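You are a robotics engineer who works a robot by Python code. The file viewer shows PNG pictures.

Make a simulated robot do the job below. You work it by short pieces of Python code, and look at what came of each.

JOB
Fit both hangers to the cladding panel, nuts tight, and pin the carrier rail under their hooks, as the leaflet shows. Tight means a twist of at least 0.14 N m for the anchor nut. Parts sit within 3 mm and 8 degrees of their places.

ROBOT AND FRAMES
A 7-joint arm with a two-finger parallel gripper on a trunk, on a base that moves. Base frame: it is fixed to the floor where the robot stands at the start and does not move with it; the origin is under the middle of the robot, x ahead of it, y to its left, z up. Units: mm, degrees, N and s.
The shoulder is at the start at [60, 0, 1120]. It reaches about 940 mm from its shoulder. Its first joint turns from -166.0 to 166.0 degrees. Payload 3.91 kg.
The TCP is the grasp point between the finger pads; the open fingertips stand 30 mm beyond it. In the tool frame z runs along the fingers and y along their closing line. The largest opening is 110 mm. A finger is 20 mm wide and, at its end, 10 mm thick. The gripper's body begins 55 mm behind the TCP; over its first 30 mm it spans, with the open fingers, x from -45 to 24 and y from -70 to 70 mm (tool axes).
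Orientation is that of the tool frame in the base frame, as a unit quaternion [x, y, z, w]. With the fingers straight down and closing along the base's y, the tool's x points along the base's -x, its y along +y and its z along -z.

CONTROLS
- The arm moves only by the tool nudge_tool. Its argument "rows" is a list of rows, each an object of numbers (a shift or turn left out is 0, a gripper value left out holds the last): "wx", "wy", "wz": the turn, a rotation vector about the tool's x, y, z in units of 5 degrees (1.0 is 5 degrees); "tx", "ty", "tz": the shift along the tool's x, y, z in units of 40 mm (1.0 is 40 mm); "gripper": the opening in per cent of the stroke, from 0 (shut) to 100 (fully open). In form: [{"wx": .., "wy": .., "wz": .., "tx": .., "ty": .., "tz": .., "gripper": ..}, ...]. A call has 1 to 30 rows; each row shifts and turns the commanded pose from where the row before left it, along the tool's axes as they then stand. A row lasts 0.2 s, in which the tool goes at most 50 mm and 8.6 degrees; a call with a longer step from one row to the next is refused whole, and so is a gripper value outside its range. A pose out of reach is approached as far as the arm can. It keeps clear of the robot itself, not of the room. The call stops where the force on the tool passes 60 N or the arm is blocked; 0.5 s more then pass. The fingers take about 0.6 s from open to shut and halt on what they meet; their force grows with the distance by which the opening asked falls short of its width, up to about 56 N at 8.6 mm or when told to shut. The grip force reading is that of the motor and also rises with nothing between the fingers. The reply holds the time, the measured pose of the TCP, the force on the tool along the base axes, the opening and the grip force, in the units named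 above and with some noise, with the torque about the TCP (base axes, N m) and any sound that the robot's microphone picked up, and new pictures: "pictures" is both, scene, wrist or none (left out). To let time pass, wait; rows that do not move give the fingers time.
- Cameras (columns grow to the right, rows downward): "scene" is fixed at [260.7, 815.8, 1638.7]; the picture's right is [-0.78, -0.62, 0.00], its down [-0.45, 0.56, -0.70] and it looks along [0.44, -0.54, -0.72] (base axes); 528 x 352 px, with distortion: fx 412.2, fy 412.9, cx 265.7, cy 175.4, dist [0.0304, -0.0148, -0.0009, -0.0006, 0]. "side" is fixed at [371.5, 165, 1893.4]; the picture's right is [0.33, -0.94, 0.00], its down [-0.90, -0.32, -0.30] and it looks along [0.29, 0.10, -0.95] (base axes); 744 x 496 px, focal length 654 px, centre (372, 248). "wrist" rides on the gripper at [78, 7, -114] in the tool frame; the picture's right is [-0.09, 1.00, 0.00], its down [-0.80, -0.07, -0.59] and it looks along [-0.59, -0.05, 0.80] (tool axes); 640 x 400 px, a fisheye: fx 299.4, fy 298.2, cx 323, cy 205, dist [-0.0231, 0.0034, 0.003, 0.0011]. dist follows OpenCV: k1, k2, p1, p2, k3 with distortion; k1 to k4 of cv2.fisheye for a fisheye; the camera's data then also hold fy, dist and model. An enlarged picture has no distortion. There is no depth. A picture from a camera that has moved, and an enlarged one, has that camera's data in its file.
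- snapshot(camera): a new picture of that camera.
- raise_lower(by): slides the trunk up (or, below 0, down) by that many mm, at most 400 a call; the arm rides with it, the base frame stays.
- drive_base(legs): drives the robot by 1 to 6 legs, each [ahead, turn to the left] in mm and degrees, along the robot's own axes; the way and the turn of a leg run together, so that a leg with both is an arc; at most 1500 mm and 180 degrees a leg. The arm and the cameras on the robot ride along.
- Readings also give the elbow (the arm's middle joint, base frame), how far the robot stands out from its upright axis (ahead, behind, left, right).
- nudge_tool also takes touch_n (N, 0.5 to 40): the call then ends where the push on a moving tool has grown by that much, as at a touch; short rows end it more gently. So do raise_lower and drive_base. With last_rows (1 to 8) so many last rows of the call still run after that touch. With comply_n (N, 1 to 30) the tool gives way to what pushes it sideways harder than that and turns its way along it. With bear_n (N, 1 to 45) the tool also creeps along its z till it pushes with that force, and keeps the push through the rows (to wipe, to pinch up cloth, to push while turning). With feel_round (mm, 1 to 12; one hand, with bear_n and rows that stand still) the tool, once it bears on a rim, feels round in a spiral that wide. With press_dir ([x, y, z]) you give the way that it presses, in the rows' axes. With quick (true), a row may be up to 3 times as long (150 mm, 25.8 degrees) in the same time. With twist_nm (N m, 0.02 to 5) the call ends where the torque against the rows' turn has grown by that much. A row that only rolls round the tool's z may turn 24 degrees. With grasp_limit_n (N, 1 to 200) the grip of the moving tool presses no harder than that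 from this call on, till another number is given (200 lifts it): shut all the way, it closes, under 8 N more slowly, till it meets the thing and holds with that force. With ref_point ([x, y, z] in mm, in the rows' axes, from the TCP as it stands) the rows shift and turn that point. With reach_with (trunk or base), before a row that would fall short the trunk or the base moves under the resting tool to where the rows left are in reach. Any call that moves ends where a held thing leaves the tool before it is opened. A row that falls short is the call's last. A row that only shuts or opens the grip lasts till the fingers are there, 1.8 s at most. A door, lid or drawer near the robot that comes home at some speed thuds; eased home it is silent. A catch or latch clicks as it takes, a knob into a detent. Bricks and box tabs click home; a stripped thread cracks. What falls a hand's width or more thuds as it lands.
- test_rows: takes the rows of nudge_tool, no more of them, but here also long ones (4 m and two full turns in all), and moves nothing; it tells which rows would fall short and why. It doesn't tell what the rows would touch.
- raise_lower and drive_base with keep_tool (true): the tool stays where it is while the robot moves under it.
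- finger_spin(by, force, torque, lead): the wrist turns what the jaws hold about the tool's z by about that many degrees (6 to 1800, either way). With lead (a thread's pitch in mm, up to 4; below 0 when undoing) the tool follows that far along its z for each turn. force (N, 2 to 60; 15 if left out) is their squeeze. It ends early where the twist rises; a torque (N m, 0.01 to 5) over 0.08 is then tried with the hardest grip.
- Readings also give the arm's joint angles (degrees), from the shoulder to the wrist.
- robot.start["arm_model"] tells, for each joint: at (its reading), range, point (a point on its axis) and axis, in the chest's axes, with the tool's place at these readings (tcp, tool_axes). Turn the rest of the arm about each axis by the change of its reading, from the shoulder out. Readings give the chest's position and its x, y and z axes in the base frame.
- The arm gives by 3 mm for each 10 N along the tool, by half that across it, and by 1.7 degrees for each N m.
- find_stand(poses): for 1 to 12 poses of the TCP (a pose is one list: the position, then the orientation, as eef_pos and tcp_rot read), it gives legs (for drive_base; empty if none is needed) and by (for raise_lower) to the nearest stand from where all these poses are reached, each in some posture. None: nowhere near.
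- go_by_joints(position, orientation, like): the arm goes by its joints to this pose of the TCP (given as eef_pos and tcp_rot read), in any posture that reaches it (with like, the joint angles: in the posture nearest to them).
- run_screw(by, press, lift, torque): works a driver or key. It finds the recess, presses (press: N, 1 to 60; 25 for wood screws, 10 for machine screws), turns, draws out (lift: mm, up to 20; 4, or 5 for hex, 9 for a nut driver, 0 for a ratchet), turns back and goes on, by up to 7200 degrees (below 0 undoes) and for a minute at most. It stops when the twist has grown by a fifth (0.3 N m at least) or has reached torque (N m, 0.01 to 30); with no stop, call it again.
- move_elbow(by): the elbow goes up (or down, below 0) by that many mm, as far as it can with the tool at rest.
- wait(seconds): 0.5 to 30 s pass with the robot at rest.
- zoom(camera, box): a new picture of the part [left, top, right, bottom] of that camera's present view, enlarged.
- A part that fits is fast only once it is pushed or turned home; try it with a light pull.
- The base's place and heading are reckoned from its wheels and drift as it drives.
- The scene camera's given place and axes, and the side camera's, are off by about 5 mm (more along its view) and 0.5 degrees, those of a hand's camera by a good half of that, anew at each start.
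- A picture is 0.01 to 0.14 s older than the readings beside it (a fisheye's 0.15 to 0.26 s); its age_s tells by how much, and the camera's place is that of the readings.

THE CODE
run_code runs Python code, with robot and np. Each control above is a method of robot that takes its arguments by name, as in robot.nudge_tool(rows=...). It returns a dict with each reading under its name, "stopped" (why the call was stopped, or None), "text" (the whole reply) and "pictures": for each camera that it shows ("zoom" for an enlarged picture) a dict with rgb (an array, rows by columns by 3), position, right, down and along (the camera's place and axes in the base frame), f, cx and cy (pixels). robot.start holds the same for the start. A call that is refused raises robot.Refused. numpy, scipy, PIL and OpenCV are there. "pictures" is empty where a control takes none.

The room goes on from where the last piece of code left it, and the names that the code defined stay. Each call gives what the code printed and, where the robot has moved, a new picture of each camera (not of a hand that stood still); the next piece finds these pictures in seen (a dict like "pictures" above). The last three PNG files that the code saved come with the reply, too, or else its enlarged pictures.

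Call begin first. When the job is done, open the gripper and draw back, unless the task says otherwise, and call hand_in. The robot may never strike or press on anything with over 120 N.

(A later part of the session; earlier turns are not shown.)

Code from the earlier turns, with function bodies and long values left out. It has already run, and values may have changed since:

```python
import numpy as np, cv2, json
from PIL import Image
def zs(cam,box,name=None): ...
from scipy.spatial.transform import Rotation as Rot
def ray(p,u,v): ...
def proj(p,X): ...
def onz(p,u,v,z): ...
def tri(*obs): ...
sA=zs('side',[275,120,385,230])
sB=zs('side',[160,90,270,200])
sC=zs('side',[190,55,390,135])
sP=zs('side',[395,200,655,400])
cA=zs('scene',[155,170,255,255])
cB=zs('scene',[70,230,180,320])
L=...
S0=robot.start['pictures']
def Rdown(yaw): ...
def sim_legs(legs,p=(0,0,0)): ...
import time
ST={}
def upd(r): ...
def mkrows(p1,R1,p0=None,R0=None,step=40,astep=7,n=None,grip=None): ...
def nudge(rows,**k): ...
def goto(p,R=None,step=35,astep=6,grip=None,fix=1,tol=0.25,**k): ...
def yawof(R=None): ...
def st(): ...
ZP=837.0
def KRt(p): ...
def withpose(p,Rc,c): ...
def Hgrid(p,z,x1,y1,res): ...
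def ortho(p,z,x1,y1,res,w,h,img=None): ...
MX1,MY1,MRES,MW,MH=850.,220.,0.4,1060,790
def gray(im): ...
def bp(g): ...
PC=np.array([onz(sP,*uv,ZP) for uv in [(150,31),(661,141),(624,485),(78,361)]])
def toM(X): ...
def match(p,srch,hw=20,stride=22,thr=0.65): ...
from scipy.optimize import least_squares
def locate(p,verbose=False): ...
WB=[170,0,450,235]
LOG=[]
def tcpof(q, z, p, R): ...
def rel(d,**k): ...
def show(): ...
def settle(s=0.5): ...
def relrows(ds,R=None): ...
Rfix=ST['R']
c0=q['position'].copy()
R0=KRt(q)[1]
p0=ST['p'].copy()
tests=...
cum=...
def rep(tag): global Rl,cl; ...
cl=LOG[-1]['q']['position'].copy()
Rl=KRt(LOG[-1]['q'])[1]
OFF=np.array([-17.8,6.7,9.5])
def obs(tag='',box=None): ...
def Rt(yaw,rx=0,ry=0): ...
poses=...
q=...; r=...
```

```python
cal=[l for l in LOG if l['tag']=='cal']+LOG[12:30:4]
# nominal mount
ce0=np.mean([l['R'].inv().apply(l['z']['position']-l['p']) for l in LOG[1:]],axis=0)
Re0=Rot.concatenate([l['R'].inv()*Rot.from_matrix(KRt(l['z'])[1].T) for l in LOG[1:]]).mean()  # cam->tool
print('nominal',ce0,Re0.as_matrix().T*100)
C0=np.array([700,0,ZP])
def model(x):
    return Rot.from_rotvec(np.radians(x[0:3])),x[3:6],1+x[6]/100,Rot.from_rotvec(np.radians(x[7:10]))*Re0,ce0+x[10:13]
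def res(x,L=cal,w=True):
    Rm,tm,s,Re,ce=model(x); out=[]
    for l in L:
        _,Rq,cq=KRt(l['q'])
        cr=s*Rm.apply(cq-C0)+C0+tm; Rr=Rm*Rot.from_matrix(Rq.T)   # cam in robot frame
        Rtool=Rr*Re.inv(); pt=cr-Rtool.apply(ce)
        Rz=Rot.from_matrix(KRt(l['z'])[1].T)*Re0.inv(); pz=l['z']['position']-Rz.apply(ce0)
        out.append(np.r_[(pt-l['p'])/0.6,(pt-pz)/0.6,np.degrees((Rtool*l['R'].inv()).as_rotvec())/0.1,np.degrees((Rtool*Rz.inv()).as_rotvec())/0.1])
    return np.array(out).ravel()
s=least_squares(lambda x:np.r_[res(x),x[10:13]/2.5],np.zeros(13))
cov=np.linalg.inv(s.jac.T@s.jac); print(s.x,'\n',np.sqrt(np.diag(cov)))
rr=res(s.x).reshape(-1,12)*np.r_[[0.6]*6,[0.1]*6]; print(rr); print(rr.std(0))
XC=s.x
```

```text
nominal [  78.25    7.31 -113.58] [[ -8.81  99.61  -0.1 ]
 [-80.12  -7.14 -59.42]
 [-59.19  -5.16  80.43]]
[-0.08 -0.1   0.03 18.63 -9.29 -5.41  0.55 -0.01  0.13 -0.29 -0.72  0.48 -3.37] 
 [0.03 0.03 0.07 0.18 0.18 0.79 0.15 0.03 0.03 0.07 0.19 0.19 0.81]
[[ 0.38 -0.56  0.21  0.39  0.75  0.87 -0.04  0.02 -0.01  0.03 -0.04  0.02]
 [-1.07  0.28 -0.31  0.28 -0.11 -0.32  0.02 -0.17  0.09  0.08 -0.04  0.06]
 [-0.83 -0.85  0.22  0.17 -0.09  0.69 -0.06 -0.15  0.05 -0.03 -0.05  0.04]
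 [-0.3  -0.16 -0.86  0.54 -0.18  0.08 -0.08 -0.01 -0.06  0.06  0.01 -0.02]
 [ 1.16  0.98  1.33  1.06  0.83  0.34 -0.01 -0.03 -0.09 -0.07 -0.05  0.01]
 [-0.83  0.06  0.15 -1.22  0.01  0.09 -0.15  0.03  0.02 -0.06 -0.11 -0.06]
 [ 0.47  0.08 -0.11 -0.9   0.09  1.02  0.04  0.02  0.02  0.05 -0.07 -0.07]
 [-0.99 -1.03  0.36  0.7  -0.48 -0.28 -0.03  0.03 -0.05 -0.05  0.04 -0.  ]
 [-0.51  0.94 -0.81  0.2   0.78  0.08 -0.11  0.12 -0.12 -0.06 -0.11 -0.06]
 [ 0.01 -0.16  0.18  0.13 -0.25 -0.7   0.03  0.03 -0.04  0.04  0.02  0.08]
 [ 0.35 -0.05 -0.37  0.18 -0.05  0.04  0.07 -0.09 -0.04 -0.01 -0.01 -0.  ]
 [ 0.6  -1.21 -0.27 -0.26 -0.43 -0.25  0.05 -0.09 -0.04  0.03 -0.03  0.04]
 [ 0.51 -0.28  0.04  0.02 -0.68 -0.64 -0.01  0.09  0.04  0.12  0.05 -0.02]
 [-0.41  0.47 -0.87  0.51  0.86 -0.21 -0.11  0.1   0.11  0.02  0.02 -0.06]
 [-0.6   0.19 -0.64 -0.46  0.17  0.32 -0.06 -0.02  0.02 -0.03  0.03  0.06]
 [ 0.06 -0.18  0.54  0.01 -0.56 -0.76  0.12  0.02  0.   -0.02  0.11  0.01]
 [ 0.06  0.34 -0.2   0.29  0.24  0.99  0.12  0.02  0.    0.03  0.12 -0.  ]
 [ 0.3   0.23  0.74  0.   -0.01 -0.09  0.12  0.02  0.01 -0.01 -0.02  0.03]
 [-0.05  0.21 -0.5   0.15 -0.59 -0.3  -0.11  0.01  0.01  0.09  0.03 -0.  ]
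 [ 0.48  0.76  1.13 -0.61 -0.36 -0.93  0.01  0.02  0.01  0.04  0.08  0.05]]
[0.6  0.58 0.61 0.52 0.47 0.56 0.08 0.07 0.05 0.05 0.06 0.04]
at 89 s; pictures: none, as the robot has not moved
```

```python
from scipy.sparse import lil_matrix
Rm,tm,sc,Re,ce=model(XC)
def m2r(X,h):
    d=(X[:,:2]-C0[:2])/100
    den=1+(h[6]*d[:,0]+h[7]*d[:,1])/100
    x=((1+h[0]/100)*d[:,0]+h[1]/100*d[:,1])/den*100+h[2]+C0[0]
    y=(h[3]/100*d[:,0]+(1+h[4]/100)*d[:,1])/den*100+h[5]+C0[1]
    return np.c_[x,y,np.full(len(X),h[8])]
V=[]
rng=np.random.default_rng(0)
for l in cal:
    X,U=l['q']['XU']; i=rng.choice(len(X),150,replace=False)
    K,Rq,cq=KRt(l['q']); cr=sc*Rm.apply(cq-C0)+C0+tm; Rr=Rm*Rot.from_matrix(Rq.T)
    Rz=Rot.from_matrix(KRt(l['z'])[1].T)*Re0.inv(); pz=l['z']['position']-Rz.apply(ce0)
    V.append((X[i],U[i],K,cr,Rr,l['p'],l['R'],pz,Rz))
def resb(x):
    h=x[:9]; Re_=Rot.from_rotvec(np.radians(x[9:12]))*Re0; ce_=ce0+x[12:15]; out=[]
    for j,(X,U,K,cr,Rr,p,R,pz,Rz) in enumerate(V):
        y=x[15+6*j:21+6*j]; c=cr+y[:3]; Rc=Rot.from_rotvec(np.radians(y[3:]))*Rr
        Y=(m2r(X,h)-c)@Rc.as_matrix()@K.T; e=(Y[:,:2]/Y[:,2:]-U).ravel()/0.2
        e=np.sign(e)*np.sqrt(np.log1p(e*e))
        Rtool=Rc*Re_.inv(); pt=c-Rtool.apply(ce_)
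        out+= [e,(pt-p)/0.6,(pt-pz)/0.6,np.degrees((Rtool*R.inv()).as_rotvec())/0.08,np.degrees((Rtool*Rz.inv()).as_rotvec())/0.06]
    out.append(x[12:15]/2.5)
    return np.concatenate(out)
x0=np.r_[XC[6],0,tm[0],0,XC[6],tm[1],0,0,ZP+tm[2],XC[7:13],np.zeros(6*len(V))]
t=time.time(); sb=least_squares(resb,x0,max_nfev=15); print(time.time()-t)
cov=np.linalg.inv(sb.jac.T@sb.jac)
np.set_printoptions(precision=3); print(sb.x[:15],'\n',np.sqrt(np.diag(cov))[:15]); np.set_printoptions(precision=2)
HM=sb.x[:9].copy(); RE=Rot.from_rotvec(np.radians(sb.x[9:12]))*Re0; CE=ce0+sb.x[12:15]
print(CE); PCr=m2r(PC,HM); print(PCr,[np.linalg.norm(PCr[i]-PCr[i-1]) for i in range(4)])
```

```text
8.502938270568848
[  0.593   0.055  18.57   -0.226   0.544  -9.348  -0.033   0.012 831.429  -0.06    0.166  -0.184  -0.89    0.407  -3.324] 
 [0.148 0.116 0.17  0.116 0.148 0.172 0.006 0.006 0.794 0.013 0.013 0.067 0.182 0.178 0.806]
[  77.36    7.71 -116.9 ]
[[ 806.52  187.97  831.43]
 [ 846.88 -166.55  831.43]
 [ 611.74 -193.42  831.43]
 [ 570.33  161.91  831.43]] [np.float64(237.6182568239396), np.float64(356.8123185177626), np.float64(236.67506948301047), np.float64(357.74045521142915)]
at 89 s; pictures: none, as the robot has not moved
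```

```python
def pnp(p,X,U,prior=None):
    K,Rc,c=KRt(p)
    def f(x):
        Y=(X-(c+x[3:]))@(Rot.from_rotvec(x[:3]/200).as_matrix()@Rc).T@K.T
        return (Y[:,:2]/Y[:,2:]-U).ravel()
    s=least_squares(f,np.zeros(6),loss='soft_l1',f_scale=0.5)
    return withpose(p,Rot.from_rotvec(s.x[:3]/200).as_matrix()@Rc,c+s.x[3:]),np.median(np.abs(s.fun))
G=np.array([[x,y,837.] for x in np.linspace(600,780,7) for y in np.linspace(-150,165,9)])
sPc,e=pnp(sP,m2r(G,HM),np.array([proj(sP,g) for g in G])); print(e,sPc['position'],sP['position'],sPc['along']*57.3,sP['along']*57.3)
# new map in the robot frame
ZP=float(HM[8]); MX1,MY1=865.,210.
MAP=bp(gray(ortho(sPc,ZP,MX1,MY1,MRES,MW,MH)))
PC=PCr.copy()
PM=np.zeros((MH,MW),np.uint8); cv2.fillPoly(PM,[np.int32([toM(x) for x in PC])],1); PM=cv2.erode(PM,np.ones((15,15)))
def campose(z,p=None,R=None):
    # calibrated wrist camera from the readings
    Rz=Rot.from_matrix(KRt(z)[1].T)*Re0.inv(); pz=z['position']-Rz.apply(ce0)
    if p is not None: pz=(pz+p)/2
    return withpose(z,(Rz*RE).as_matrix().T,pz+Rz.apply(CE))
def toolof(q):
    _,Rq,cq=KRt(q); Rtool=Rot.from_matrix(Rq.T)*RE.inv(); return cq-Rtool.apply(CE),Rtool
VW=[]
for l in [l for l in LOG if l['tag']=='cal']:
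    z=dict(l['z']); z['rgb']=l['rgb']; q=locate(campose(z,l['p'])); VW.append(q)
    print(toolof(q)[0]-l['p'],q['n'],round(q['err'],3))
def blob(q,X,rad):
    u=proj(q,X); d=np.linalg.norm(X-q['position']); rp=rad*q['f']/d
    return u,rp
guess={'studL':m2r(np.array([[712.5,119.3,0]]),HM)[0],'dowL':m2r(np.array([[730,121.5,0]]),HM)[0],'studR':m2r(np.array([[738.3,-97.9,0]]),HM)[0],'dowR':m2r(np.array([[755.5,-95.3,0]]),HM)[0]}
for k in guess: guess[k][2]=ZP+(24 if 'stud' in k else 13)
tiles=[]
for nm in ('studL','studR'):
    row=[]
    for q in VW:
        u=proj(q,guess[nm])
        if 40<u[0]<600 and 40<u[1]<600:
            im=cv2.resize(cv2.getRectSubPix(q['rgb'],(80,80),tuple(map(float,u))),(240,240),interpolation=cv2.INTER_CUBIC); tiles.append(im)
while len(tiles)%5: tiles.append(np.zeros((240,240,3),np.uint8))
Image.fromarray(np.vstack([np.hstack(tiles[i:i+5]) for i in range(0,len(tiles),5)])).save('a.png')
```

```text
0.014855740667641726 [ 385.26  160.3  1891.48] [ 371.5  165.  1893.4] [ 16.64   5.65 -54.54] [ 16.46   5.84 -54.57]
[ 0.45 -0.51  0.22] 561 0.041
[-1.02  0.34 -0.28] 576 0.04
[-0.78 -0.9   0.3 ] 595 0.037
[-0.31 -0.15 -0.77] 677 0.039
[0.99 1.08 1.24] 571 0.048
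[-0.9   0.1   0.12] 471 0.038
[ 0.32  0.13 -0.2 ] 618 0.038
[-1.01 -1.02  0.34] 548 0.039
[-0.41  0.83 -0.81] 549 0.038
[ 0.06 -0.12  0.15] 679 0.034
[ 0.25  0.   -0.42] 842 0.039
[ 0.68 -1.15 -0.23] 557 0.041
[ 0.46 -0.25 -0.04] 529 0.045
[-0.41  0.42 -0.89] 705 0.042
[-0.55  0.15 -0.62] 433 0.04
at 89 s; pictures: a.png
```

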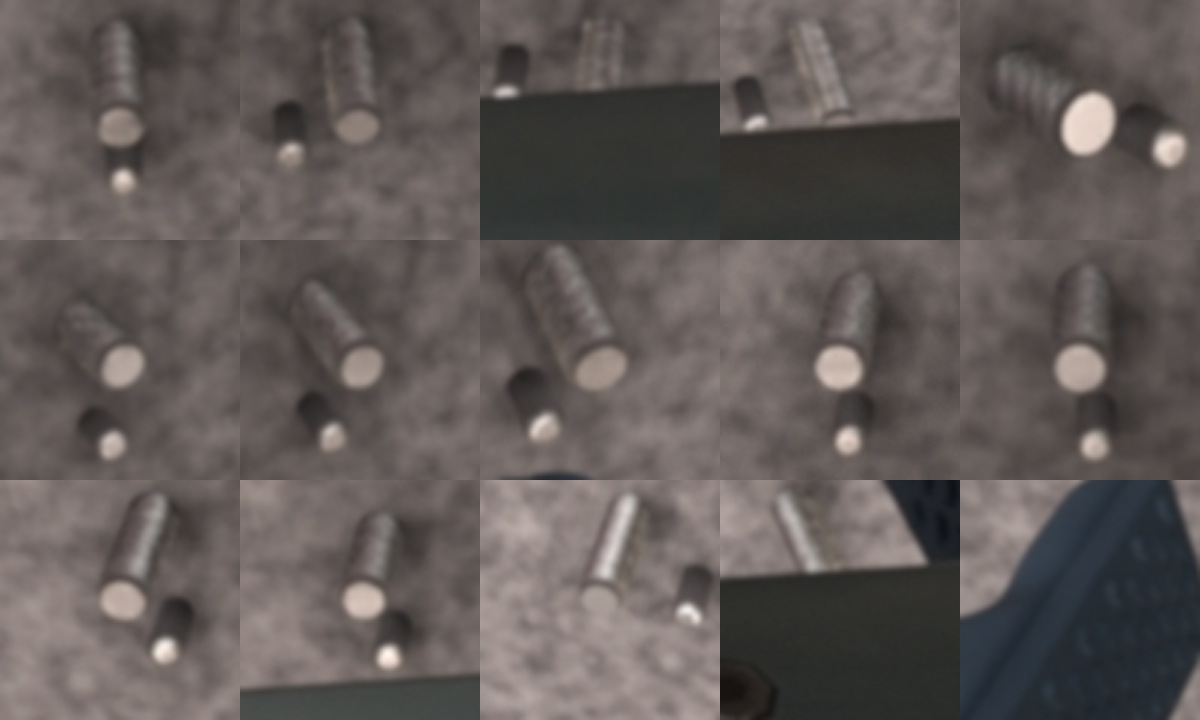

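```python
# tile coordinates read from the mosaic
tl=[]
for nm in ('studL','studR'):
    for q in VW:
        u=proj(q,guess[nm])
        if 40<u[0]<600 and 40<u[1]<600: tl.append((nm,q,u))
pts={0:((120,127),(123,181)),1:((357,126),(290,154)),4:((1088,123),(1169,149)),5:((122,367),(112,445)),6:((362,367),(332,438)),7:((601,368),(544,427)),8:((839,367),(849,440)),9:((1080,368),(1095,444)),10:((122,600),(165,651)),11:((363,600),(388,657)),12:((601,598),(689,613))}
O={k:[] for k in guess}
for i,(a,b) in pts.items():
    nm,q,u=tl[i]
    for n2,c in ((nm,a),(nm.replace('stud','dow'),b)):
        v=u+(np.array([c[0]-240*(i%5),c[1]-240*(i//5)])-119.5)/3
        O[n2].append((q,v[0],v[1]))
for k,uv in dict(studL=(230,153),dowL=(232,134),studR=(558,225),dowR=(554,205)).items(): O[k].append((sPc,*uv))
FE={}
for k in O: FE[k],e=tri(*O[k]); print(k,FE[k],e)
for s_ in 'LR':
    d=FE['dow'+s_]-FE['stud'+s_]; print(np.linalg.norm(d[:2]),np.degrees(np.arctan2(d[1],d[0])))
d=FE['studL']-FE['studR']; print(np.linalg.norm(d),np.degrees(np.arctan2(d[1],d[0]))-90)
# look at fingers, and go over the tray
r=goto([730,113,1000],Rdown(6.5),fix=0)
r=goto([800,410,960],Rdown(6.5),fix=0); settle(); st()
z=zs('wrist',WB,'a.png')
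```

```text
studL [731.87 110.63 856.39] [0.03, 0.11, 0.07, 0.22, 0.09, 0.09, 0.03, 0.04, 0.28]
dowL [749.88 112.57 842.27] [0.09, 0.19, 0.06, 0.05, 0.13, 0.1, 0.15, 0.13, 0.24]
studR [ 756.81 -107.37  855.77] [0.12, 0.14, 0.12, 0.17]
dowR [ 774.55 -105.23  841.99] [0.23, 0.23, 0.24, 0.36]
18.10928890963407 6.17734845694679
17.86904481976563 6.877265180800384
219.41684149383644 6.525905927963734
p [800.  413.9 961.1] yaw 6.19 z [  0.34   0.13 -57.3 ] F [0.3, 0.2, 0.4] T [0.01, -0.04, -0.01] g 110.1 0.1 J [-12.8, 41.5, -14.4, 93.4, 13.2, 46.5, -7.8]
at 93 s; pictures: scene, wrist, side, a.png
```

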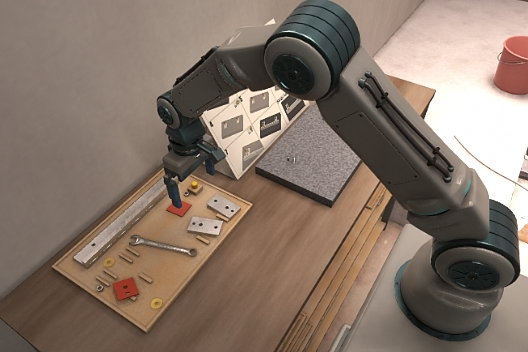

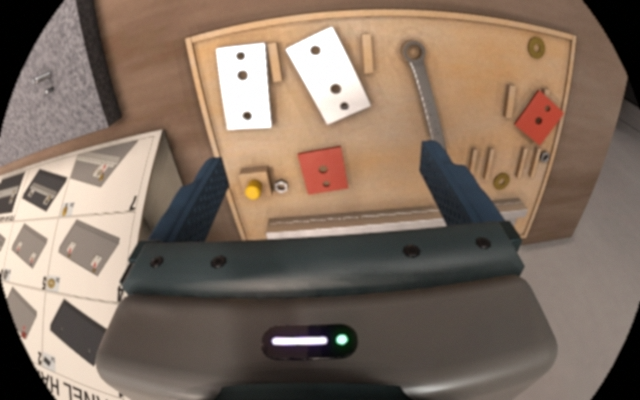

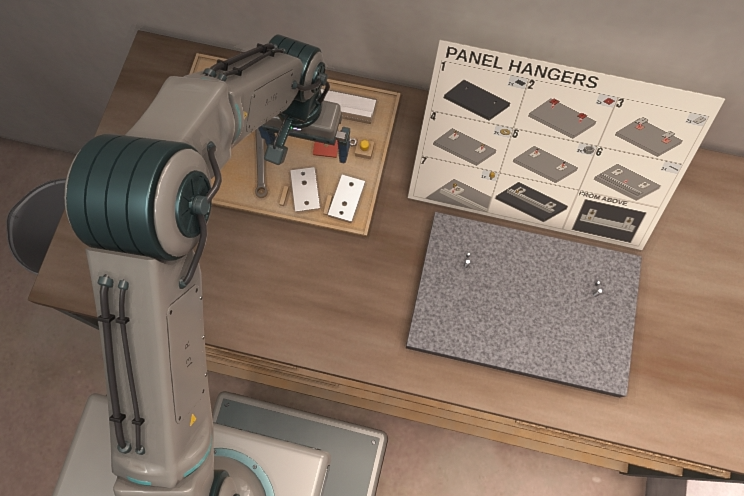

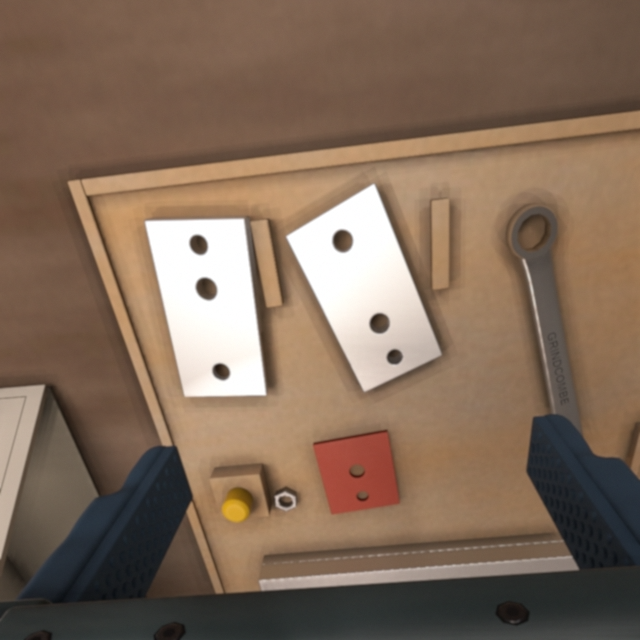

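```python
def recam(p,ref): return withpose(p,KRt(ref)[1],ref['position'])
c1=zs('scene',[255,100,385,205]); c0=dict(c1); c0['position']=c1['position']+np.array([17,-9,-5])
cPc=locate(c0,True); print(cPc['position'],c1['position'],cPc['along']*57.3,c1['along']*57.3)
SIDE=sPc; SCENE=cPc
sd=recam(S0['side'],SIDE); sn=recam(S0['scene'],SCENE)
for a,b in [((440,41),(182,82)),((725,98),(273,18)),((408,197),(237,179)),((643,250),(310,104))]:
    print(tri((sd,*a),(sn,*b)))
for k,v in L.items(): print(k,*tri((recam(v[0][0],SIDE),*v[0][1:]),(recam(v[1][0],SCENE),*v[1][1:])))
Image.fromarray(c1['rgb']).save('a.png')
```

```text
240 0.017921802900474404
777 0.008538996645512498
772 0.008406870666263444
[ 270.83  811.41 1640.69] [ 260.7  815.8 1638.7] [ 24.93 -31.11 -41.15] [ 24.97 -31.22 -41.06]
(array([ 975.67,  259.12, 1067.44]), [2.58, 2.58])
(array([1019.51, -156.05, 1066.76]), [0.14, 0.14])
(array([827.55, 243.88, 809.15]), [0.37, 0.37])
(array([ 870.21, -173.88,  807.23]), [0.44, 0.44])
padA big [872.78 416.55 813.51] [0.06, 0.06]
padA small [889.84 420.34 814.11] [0.23, 0.23]
nutA [893.34 372.77 815.79] [0.1, 0.1]
pin top [886.1  346.8  839.09] [0.78, 0.78]
h1 big [786.49 425.58 820.67] [0.01, 0.01]
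h1 small [802.5  433.91 820.9 ] [0.08, 0.08]
h1 pin [751.27 407.17 821.61] [0.42, 0.42]
h2 big [772.79 344.12 821.53] [0.05, 0.05]
h2 small [755.19 343.45 820.87] [0.04, 0.04]
h2 pin [811.46 345.77 821.32] [0.33, 0.33]
padB big [793.19 648.84 820.27] [0.02, 0.02]
padB small [776.16 654.76 823.02] [0.2, 0.2]
padB c1 [821.26 659.68 823.66] [0.01, 0.01]
padB c2 [804.64 620.57 813.43] [0.34, 0.34]
padB c3 [759.43 638.59 817.96] [0.09, 0.09]
padB c4 [775.33 677.75 828.26] [0.45, 0.45]
nutB [838.14 683.4  815.71] [0.1, 0.1]
w1 [879.88 630.57 811.23] [0.04, 0.04]
w2 [715.65 629.31 811.43] [0.08, 0.08]
rail hole [942.9  625.9  819.19] [0.21, 0.21]
studL [731.63 110.45 855.86] [0.14, 0.14]
dowL [749.52 112.55 843.18] [0.18, 0.18]
studR [ 757.41 -108.2   852.95] [0.25, 0.25]
dowR [ 774.47 -105.35  841.53] [0.12, 0.12]
pan1 [807.71 187.97 827.76] [0.25, 0.25]
pan2 [ 847.9  -167.48  828.55] [0.25, 0.25]
pan3 [ 611.45 -193.47  831.6 ] [0.2, 0.2]
pan4 [570.15 161.75 829.88] [0.52, 0.52]
at 93 s; pictures: a.png
```

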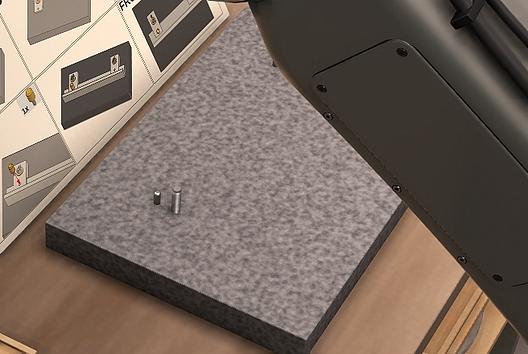

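```python
def topview(p,c,z,yaw=0,half=40,res=0.125,grid=10,marks=()):
    n=int(2*half/res); K,Rc,cc=KRt(p)
    ex=np.array([np.cos(np.radians(yaw)),np.sin(np.radians(yaw)),0]); ey=np.array([-ex[1],ex[0],0])
    o=np.array([c[0],c[1],z])+ex*half+ey*half
    H=K@Rc@np.c_[-ey*res,-ex*res,o-cc]
    im=cv2.warpPerspective(p['rgb'],H,(n,n),flags=cv2.INTER_CUBIC|cv2.WARP_INVERSE_MAP)
    if grid:
        for g in np.arange(-int(half/grid)*grid,half+0.1,grid):
            for h in np.arange(-int(half/grid)*grid,half+0.1,grid):
                cv2.drawMarker(im,(int(round((half+g)/res)),int(round((half+h)/res))),(0,255,0) if (g,h)!=(0,0) else (0,0,255),cv2.MARKER_CROSS,7,1)
    return im
def save(ims,name,ncol=None):
    ncol=ncol or len(ims); ims=list(ims)
    H=max(i.shape[0] for i in ims); W=max(i.shape[1] for i in ims)
    ims=[np.pad(i,((0,H-i.shape[0]),(0,W-i.shape[1]),(0,0))) for i in ims]
    while len(ims)%ncol: ims.append(np.zeros_like(ims[0]))
    Image.fromarray(np.vstack([np.hstack(ims[i:i+ncol]) for i in range(0,len(ims),ncol)])).save(name)
sAc,sBc,sCc=[recam(p,SIDE) for p in (sA,sB,sC)]; cAc,cBc=[recam(p,SCENE) for p in (cA,cB)]
save([topview(sAc,(872.78,416.55),813.5,12.5,half=35,res=0.1),topview(cAc,(872.78,416.55),813.5,12.5,half=35,res=0.1)],'a.png')
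save([topview(sAc,(786.49,425.58),821,27.5,half=55,res=0.15),topview(cAc,(786.49,425.58),821,27.5,half=55,res=0.15)],'b.png')
save([topview(sAc,(893.3,372.8),815.8,0,half=16,res=0.08,grid=5),topview(sBc,(838.14,683.4),815.8,0,half=16,res=0.08,grid=5),topview(sBc,(879.88,630.57),811.3,0,half=16,res=0.08,grid=5),topview(cAc,(893.3,372.8),815.8,0,half=16,res=0.08,grid=5),topview(cBc,(838.14,683.4),815.8,0,half=16,res=0.08,grid=5),topview(cBc,(879.88,630.57),811.3,0,half=16,res=0.08,grid=5)],'c.png',3)
```

```text
at 93 s; pictures: a.png, b.png, c.png
```

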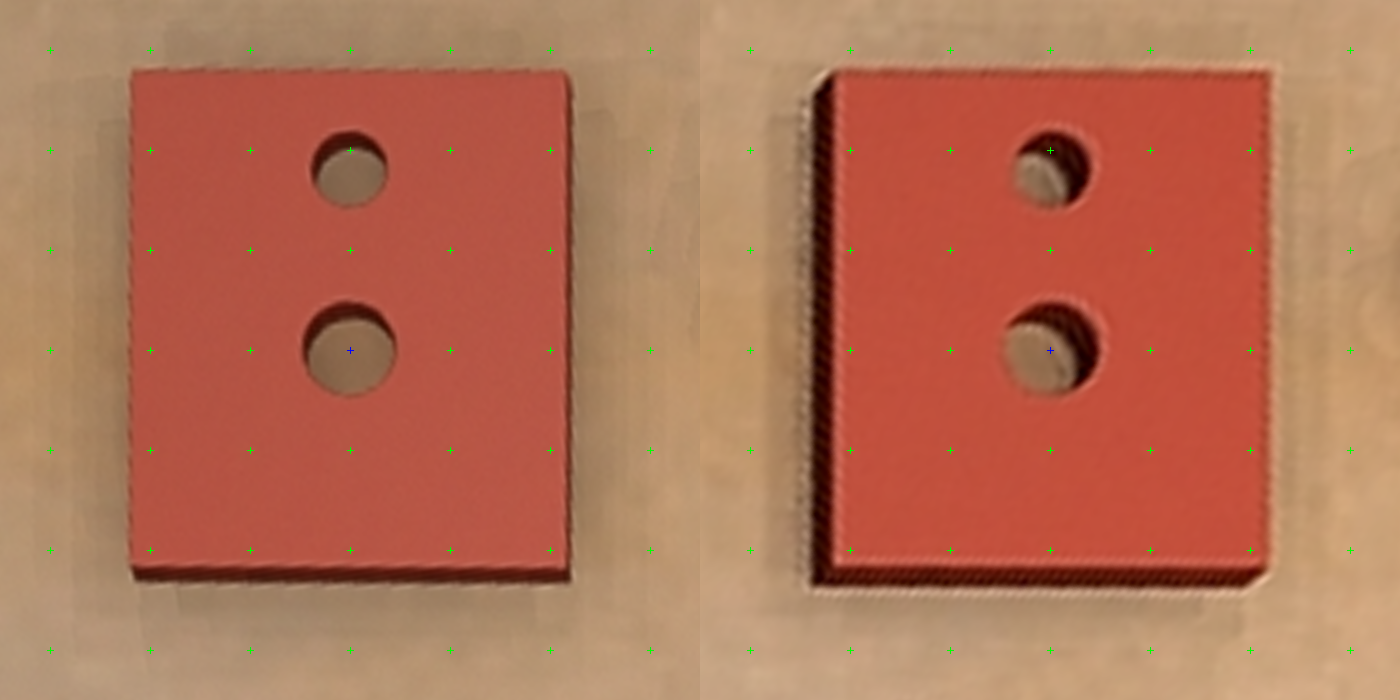

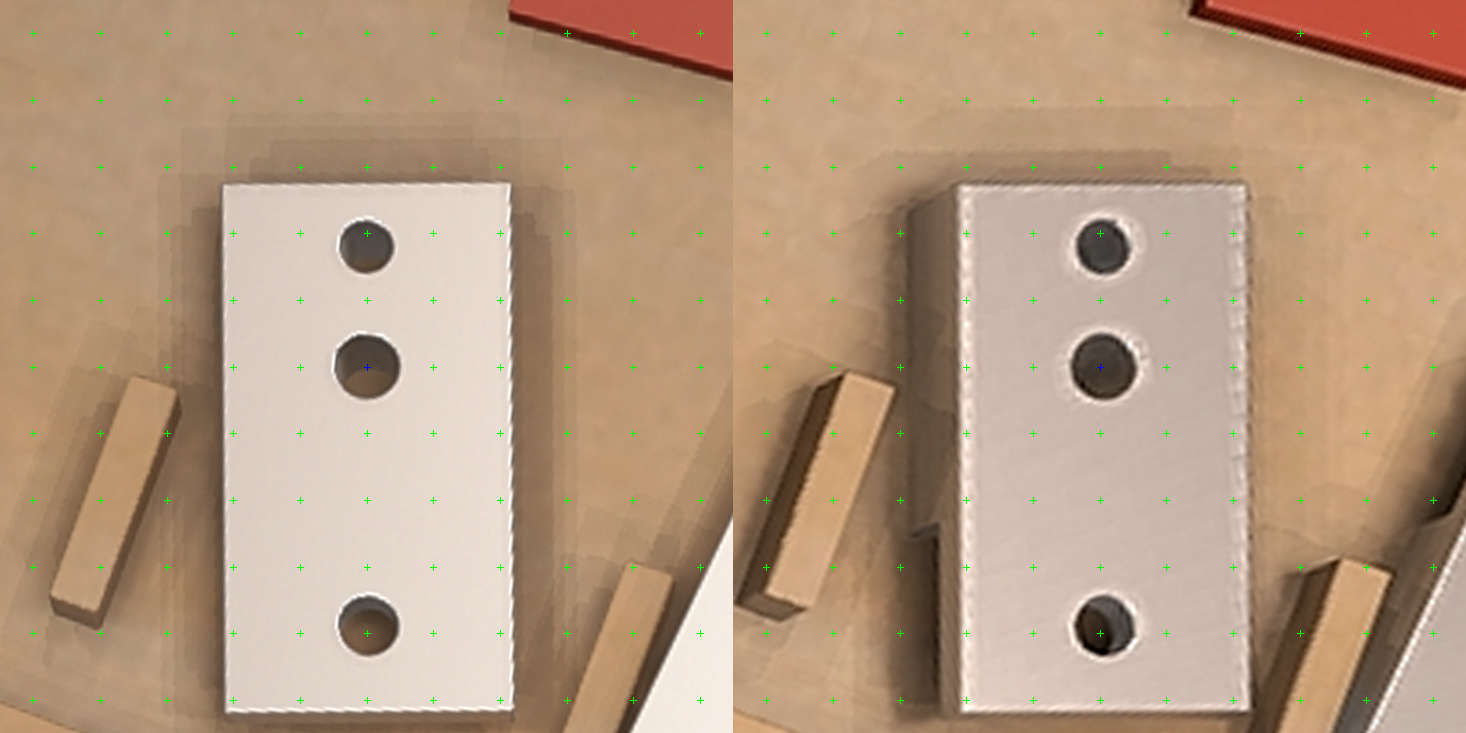

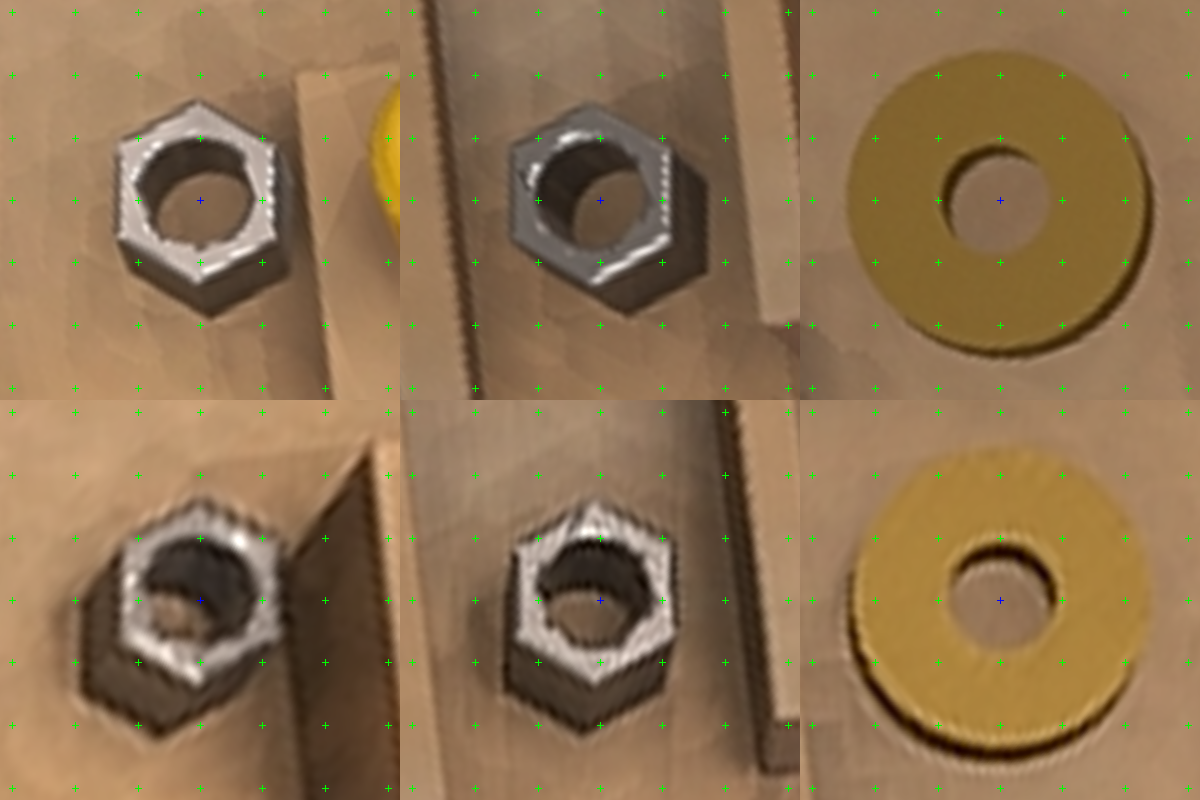

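```python
def grip(mm,**k):
    r=nudge([dict(gripper=float(np.clip(mm/1.1,0,100)))],**k); return r
def zat(cam,X,half,name=None):
    ref={'side':SIDE,'scene':SCENE}[cam]
    u=proj(recam(S0[cam],ref),X); W,H=S0[cam]['rgb'].shape[1::-1]
    hw=half*1.5; l=np.clip(u[0]-hw,0,W-2*hw); t=np.clip(u[1]-half,0,H-2*half)
    return recam(zs(cam,[l,t,l+2*hw,t+2*half],name),ref)
def wz(box=None,name=None):
    z=zs('wrist',box or WB,name); return campose(z,ST['p'])
r=goto([876,417,880],Rdown(12.5),fix=0,grip=56); settle(); st()
c=zat('scene',ST['p']+[0,0,-20],32,'a.png')
FB=[250,90,390,230]
w=wz(FB,'b.png')
print({k:v for k,v in w.items() if k!='rgb'})
def tool2cam(w):
    # the same picture with its pose given in the tool frame
    return withpose(w,RE.as_matrix().T,CE)
wt=tool2cam(w); im=w['rgb'].copy(); g=ST['r']['grip_width']/2
for sy in (-1,1):
    for x in (-10,10):
        for y in (g,g+10):
            cv2.drawMarker(im,tuple(int(round(a)) for a in proj(wt,[x,sy*y,30])),(0,255,0),cv2.MARKER_CROSS,9,1)
Image.fromarray(im).save('b.png')
im=c['rgb'].copy()
for sy in (-1,1):
    for x in (-10,10):
        for y in (g,g+10):
            cv2.drawMarker(im,tuple(int(round(a)) for a in proj(c,ST['p']+ST['R'].apply([x,sy*y,30]))),(0,255,0),cv2.MARKER_CROSS,5,1)
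Image.fromarray(cv2.resize(im,None,fx=2,fy=2,interpolation=cv2.INTER_CUBIC)).save('a.png')
```

```text
p [874.8 417.7 882.6] yaw 12.52 z [ -0.01   0.11 -57.3 ] F [-0.3, 0.1, 0.0] T [0.0, 0.04, -0.01] g 55.5 0.0 J [-9.5, 58.6, -13.0, 73.4, 14.7, 49.7, -13.9] 
{'position': array([798.41, 408.06, 999.95]), 'right': array([-0.13,  0.99,  0.  ]), 'down': array([0.8 , 0.11, 0.59]), 'along': array([ 0.59,  0.08, -0.81]), 'f': 1267.7, 'cx': 334.0, 'cy': 529.7, 'age_s': 0.237}
at 95 s; pictures: scene, wrist, side, b.png, a.png
```

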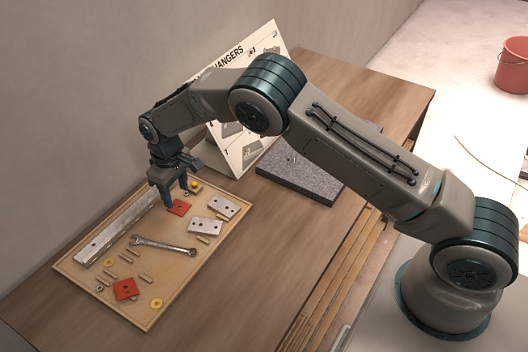

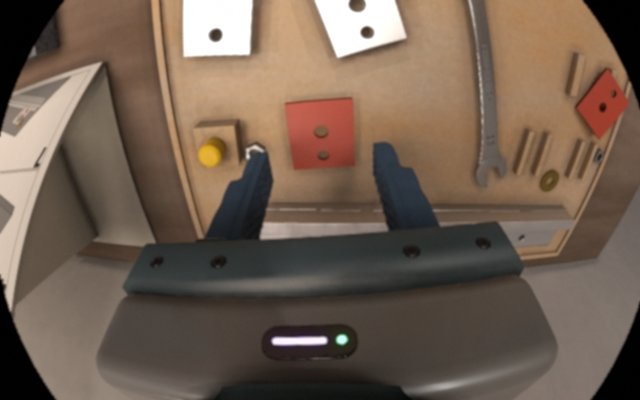

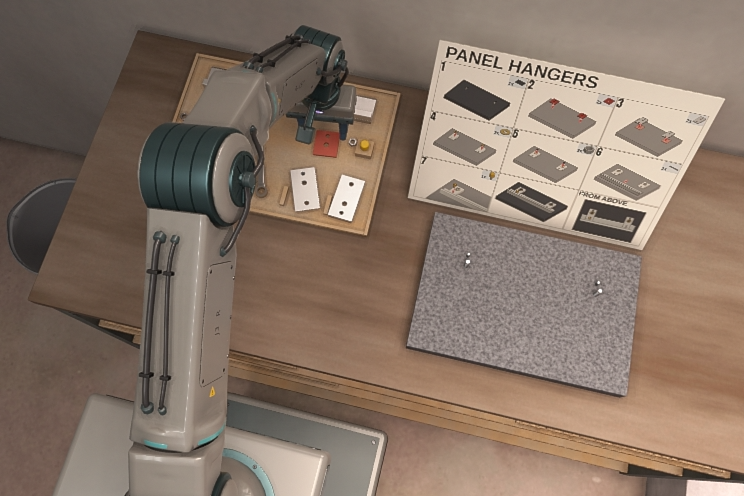

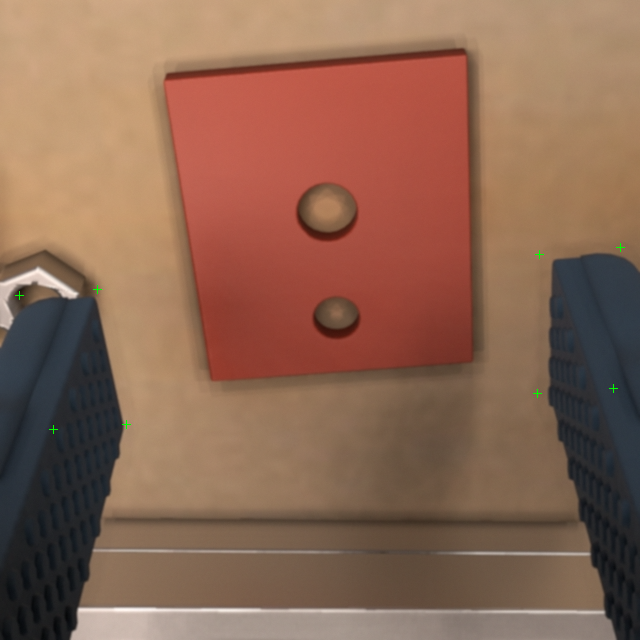

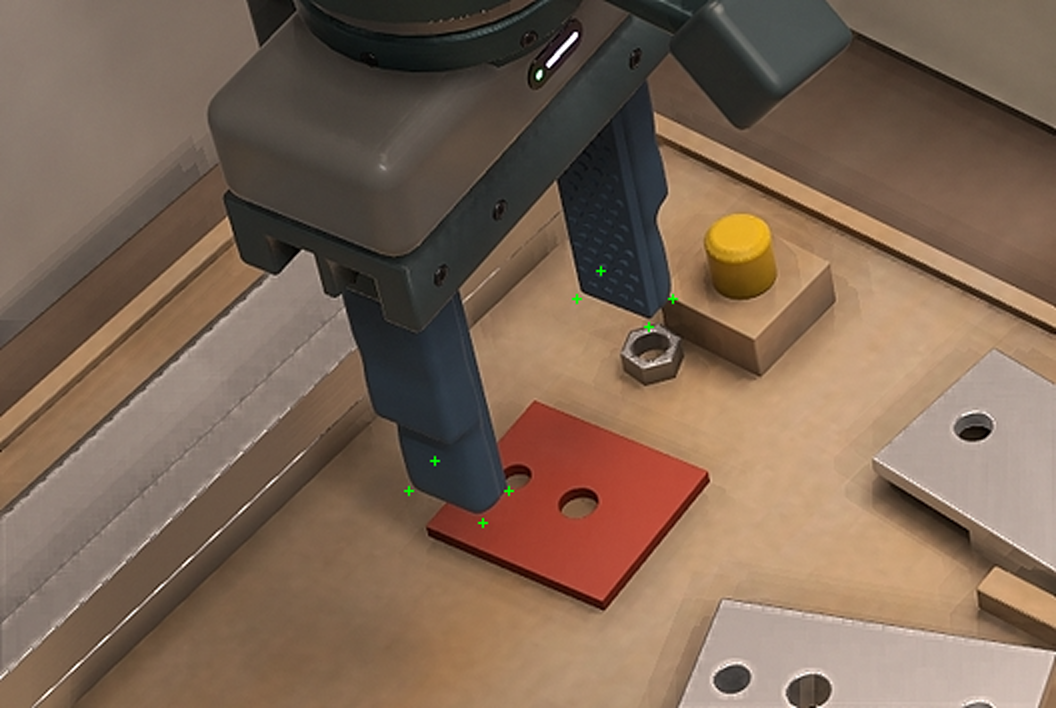

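```python
from scipy.ndimage import map_coordinates, gaussian_filter1d
def circ(cx,cy,r,n,hole=True,z=0):
    a=np.linspace(0,2*np.pi,n,endpoint=False); nn=np.c_[np.cos(a),np.sin(a),0*a]
    return np.c_[nn*r+[cx,cy,z],-nn if hole else nn]
def seg(a,b,step=1.5,m=1.5,z=0):
    a=np.array([*a,z],float);b=np.array([*b,z],float); L=np.linalg.norm(b-a); d=(b-a)/L
    s=np.arange(m,L-m+1e-6,step); return np.c_[a+s[:,None]*d,np.tile([d[1],-d[0],0],(len(s),1))]
def poly(P,**k): return np.vstack([seg(P[i],P[(i+1)%len(P)],**k) for i in range(len(P))])
PAD=np.vstack([poly([(-22,-22),(28,-22),(28,22),(-22,22)]),circ(0,0,4.8,30),circ(18,0,3.9,24)])
HANG=np.vstack([poly([(-52,-22),(28,-22),(28,22),(-52,22)]),circ(0,0,5,30),circ(18,0,4,24),circ(-39,0,4.5,26)])
WASH=np.vstack([circ(0,0,12,60,False),circ(0,0,4.4,30)])
hexp=[(7.506*np.cos(a),7.506*np.sin(a)) for a in np.radians(np.arange(0,360,60))]
NUT=np.vstack([poly(hexp,step=0.6,m=0.9)])
def projN(p,X):
    K,Rc,c=KRt(p); Y=(X-c)@Rc.T@K.T; return Y[:,:2]/Y[:,2:]
def edges(p,M,t,R,win,frac=0.5,ming=2.0):
    X=R.apply(M[:,:3])+t; N=R.apply(M[:,3:6]); U=projN(p,X); U2=projN(p,X+N*0.1); T=projN(p,X+R.apply(np.cross([0,0,1],M[:,3:6]))*0.1)-U
    n=np.c_[T[:,1],-T[:,0]]; n/=np.linalg.norm(n,axis=1)[:,None]; sc=np.sum((U2-U)*n,1)/0.1; n*=np.sign(sc)[:,None]; sc=np.abs(sc)
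    img=cv2.GaussianBlur(p['rgb'].astype(np.float32),(0,0),0.8)
    s=np.linspace(-win,win,61); out=[]
    P=U[:,None,:]+n[:,None,:]*(s[None,:,None]*sc[:,None,None])
    C=np.stack([map_coordinates(img[...,k],[P[...,1],P[...,0]],order=1,mode='nearest') for k in range(3)],-1)
    Gm=np.linalg.norm(np.gradient(gaussian_filter1d(C,1.0,axis=1),axis=1),axis=2)/((s[1]-s[0])*sc[:,None])
    H,W=img.shape[:2]
    for i in range(len(M)):
        if not(3<U[i,0]<W-4 and 3<U[i,1]<H-4): continue
        g=Gm[i]; mx=g.max()
        if mx<ming: continue
        j=[j for j in range(1,60) if g[j]>=g[j-1] and g[j]>g[j+1] and g[j]>frac*mx]
        if not j: continue
        j=j[0]; dj=0.5*(g[j-1]-g[j+1])/(g[j-1]-2*g[j]+g[j+1])
        out.append((i,*(U[i]+n[i]*sc[i]*(s[j]+dj*(s[1]-s[0]))),*n[i],sc[i]))
    return np.array(out)
def fit(views,M,t,R,free=(1,1,1,1,1,1),wins=(2,1.2,0.7,0.6),frac=0.5,sel=None,quiet=False):
    # t,R: part pose; steps: shift along world axes, turn about world axes
    t=np.array(t,float); fr=np.array(free,bool)
    for win in wins:
        E=[]
        for p in views:
            e=edges(p,M,t,R,win,frac)
            if sel is not None and len(e): e=e[sel(p,M[e[:,0].astype(int)],t,R)]
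            E.append(e)
        def ap(x):
            y=np.zeros(6); y[fr]=x; return t+y[:3],Rot.from_rotvec(np.radians(y[3:]))*R
        def f(x):
            t1,R1=ap(x)
            return np.concatenate([np.sum((projN(p,R1.apply(M[e[:,0].astype(int),:3])+t1)-e[:,1:3])*e[:,3:5],1)/e[:,5] for p,e in zip(views,E) if len(e)])
        s=least_squares(f,np.zeros(fr.sum()),loss='soft_l1',f_scale=win/6)
        s=least_squares(f,s.x,loss='cauchy',f_scale=max(0.08,win/8))
        t,R=ap(s.x)
    if not quiet: print('fit n',len(s.fun),'med %.3f'%np.median(np.abs(s.fun)),'t',t,'yaw,pitch,roll',R.as_euler('ZYX',degrees=True))
    return t,R
def draw(p,M,t,R,k=1):
    im=cv2.resize(p['rgb'],None,fx=k,fy=k,interpolation=cv2.INTER_CUBIC)
    for u in projN(p,R.apply(M[:,:3])+t): cv2.circle(im,(int(round((u[0]+.5)*k-.5)),int(round((u[1]+.5)*k-.5))),1,(0,255,0),-1)
    return im
Rz_=lambda a: Rot.from_euler('z',a,degrees=True)
t1,R1=fit([sAc,cAc],PAD,[872.8,416.5,813.5],Rz_(12.5))
t2,R2=fit([w],PAD,[872.8,416.5,813.5],Rz_(12.5),wins=(3,2,1,0.6))
t3,R3=fit([w],PAD,[872.8,416.5,t1[2]],Rz_(12.5),free=(1,1,0,0,0,1),wins=(3,2,1,0.6))
save([draw(w,PAD,t2,R2)],'a.png')
```

```text
fit n 348 med 0.125 t [872.81 416.64 813.85] yaw,pitch,roll [12.3   0.45  0.33]
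fit n 174 med 0.052 t [874.61 418.06 811.25] yaw,pitch,roll [12.32 -0.86 -0.49]
fit n 174 med 0.174 t [873.61 417.94 813.85] yaw,pitch,roll [11.86  0.    0.  ]
at 95 s; pictures: a.png
```

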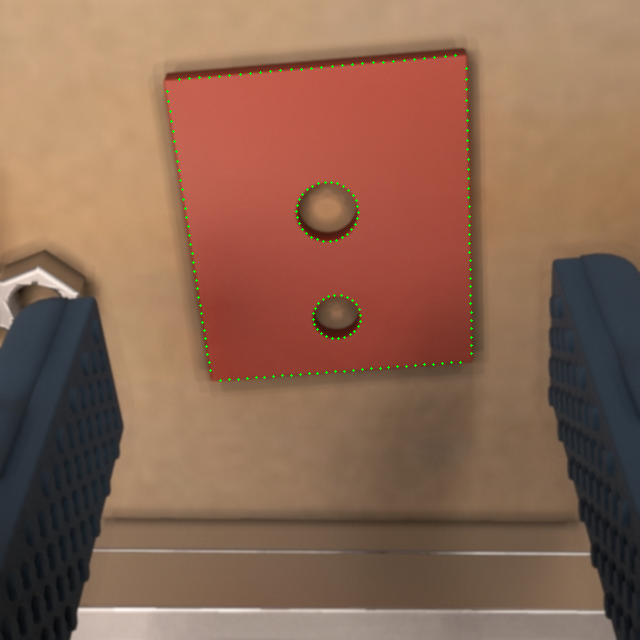

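```python
def relmove(d,dyaw=0,**k):
    # shift by d (base axes), turn about the vertical
    R=ST['R']; return nudge(mkrows(ST['p']+np.array(d,float),Rz_(dyaw)*R,step=20),**k)
def trunk(by,touch=None):
    k={} if touch is None else dict(touch_n=touch)
    r=upd(robot.raise_lower(by=float(by),**k))
    if r['stopped']: print('STOP:',r['stopped'])
    return r
def lookpart(M,t,R,free=(1,1,0,0,0,1),box=None,wins=(3,2,1,0.6),**k):
    settle(); w=wz(box or FB); t,R=fit([w],M,t,R,free=free,wins=wins,**k)
    p,Rt_=toolof(w); return w,t,R,p,Rt_
grip(52)
relmove([0,0,-22])
tp,Rp=np.array([873.6,417.9,812.8]),Rz_(12.3)
for i in range(4):
    w,tp,Rp,p,Rt_=lookpart(PAD,tp,Rp)
    tip=p+Rt_.apply([0,0.5,30]); e=(tp+Rp.apply([1,0,0])-tip); print('err',e,'yaw err',Rp.as_euler('ZYX',degrees=True)[0]-yawof(Rt_))
    if np.hypot(*e[:2])<1.0: break
    relmove([e[0],e[1],0])
save([draw(w,PAD,tp,Rp)],'a.png'); st()
```

```text
fit n 174 med 0.070 t [875.18 418.5  812.8 ] yaw,pitch,roll [12.33  0.    0.  ]
err [ -2.53   0.26 -16.7 ] yaw err -0.07078201566820574
fit n 174 med 0.070 t [874.07 417.38 812.8 ] yaw,pitch,roll [12.43  0.    0.  ]
err [ -0.2    0.58 -16.78] yaw err -0.08022448657836279
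p [875.  416.9 859. ] yaw 12.52 z [ -0.13   0.1  -57.3 ] F [1.2, 0.2, 1.0] T [0.0, -0.02, -0.04] g 52.6 0.1 J [-9.1, 60.9, -12.5, 72.9, 14.9, 47.8, -14.1]
at 98 s; pictures: scene, wrist, side, a.png
```

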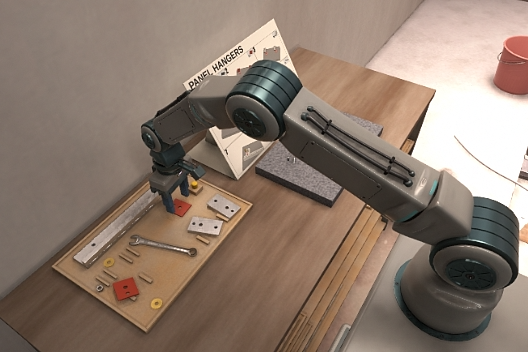

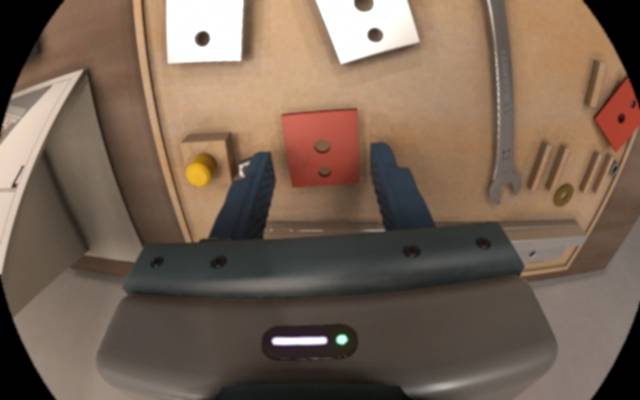

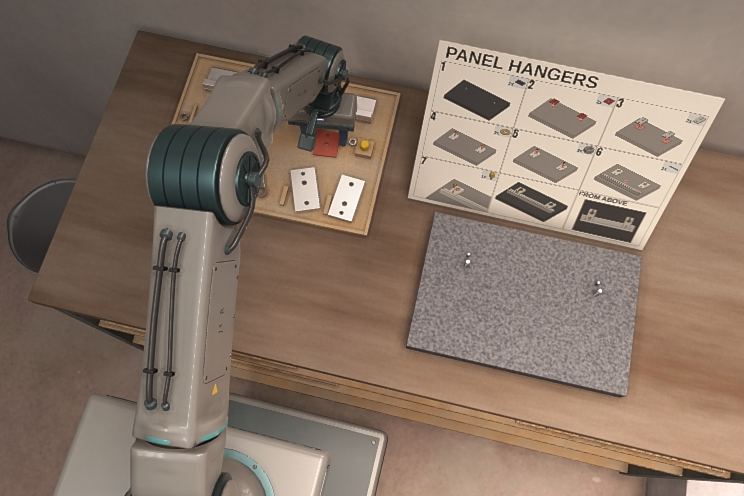

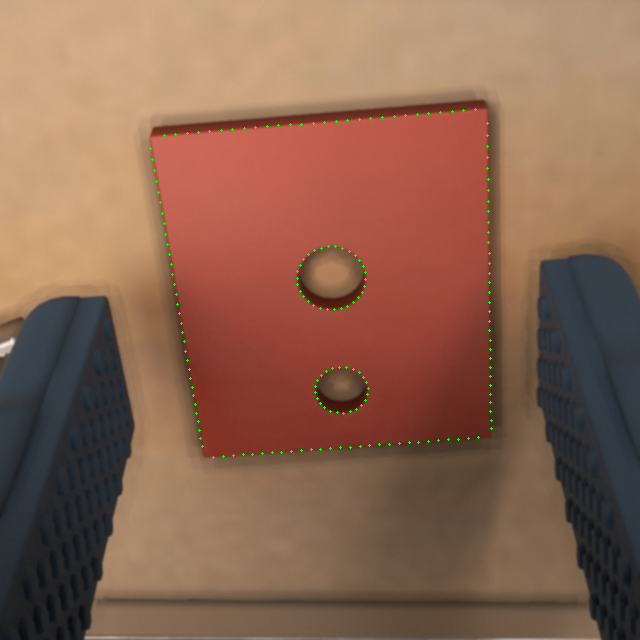

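```python
r=trunk(-14); st()
r=trunk(-10,touch=3); st(); print(r['text'][:600])
settle(); st()
w=wz(FB); wt=tool2cam(w)
tt,RR=fit([wt],PAD,[1,0.5,27],Rot.from_quat([0,1,0,0]),wins=(3,2,1,0.6))
save([draw(wt,PAD,tt,RR),zat('scene',ST['p']+[0,0,-25],28)['rgb']],'a.png')
```

```text
p [875.2 417.9 846.6] yaw 12.52 z [ -0.01   0.11 -57.3 ] F [0.0, -0.3, 1.3] T [-0.01, 0.05, 0.01] g 52.6 0.0 J [-9.1, 60.9, -12.4, 72.9, 14.9, 47.8, -14.0] 
STOP: the force on the tool changed by as much as was asked; the commanded pose is now the measured one
p [877.2 416.3 839.3] yaw 12.52 z [ -0.01   0.11 -57.3 ] F [0.7, -0.5, 0.9] T [-0.04, -0.02, -0.01] g 52.6 0.1 J [-9.1, 61.0, -12.4, 72.8, 14.9, 47.8, -14.0] 
time: 100.0
eef_pos: [877.2, 416.3, 839.3]
tcp_rot: [-0.109, 0.994, 0.001, 0.0]
wrist_force: [0.7, -0.5, 0.9]
wrist_torque: [-0.04, -0.02, -0.01]
grip_width: 52.6
finger_force: 0.1
joint angles: [-9.1, 61.0, -12.4, 72.8, 14.9, 47.8, -14.0]
elbow: [592.0, 414.2, 1251.7]
trunk travel left (down, up): [-546.0, 64.0]
robot x, y, heading: [191.5, 325.5, 5.7]
stands out: [740.0, 253.0, 258.0, 258.0]
chest position: [192.1, 327.3, 1100.7]
chest axes: [[0.9952, 0.098, 0.0], [-0.098, 0.9952, -0.0001], [0.0, 0.0001, 1.0]]
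stopped: the force on the tool changed by as much as was asked; the commanded pose
p [877.2 416.3 839.4] yaw 12.52 z [ -0.01   0.11 -57.3 ] F [0.3, 0.5, 1.3] T [-0.07, 0.0, 0.01] g 52.6 0.2 J [-9.1, 61.0, -12.4, 72.8, 14.9, 47.8, -14.0] 
fit n 174 med 0.040 t [ 0.94  1.01 27.29] yaw,pitch,roll [-179.9     0.82  179.92]
at 100 s; pictures: scene, wrist, side, a.png
```

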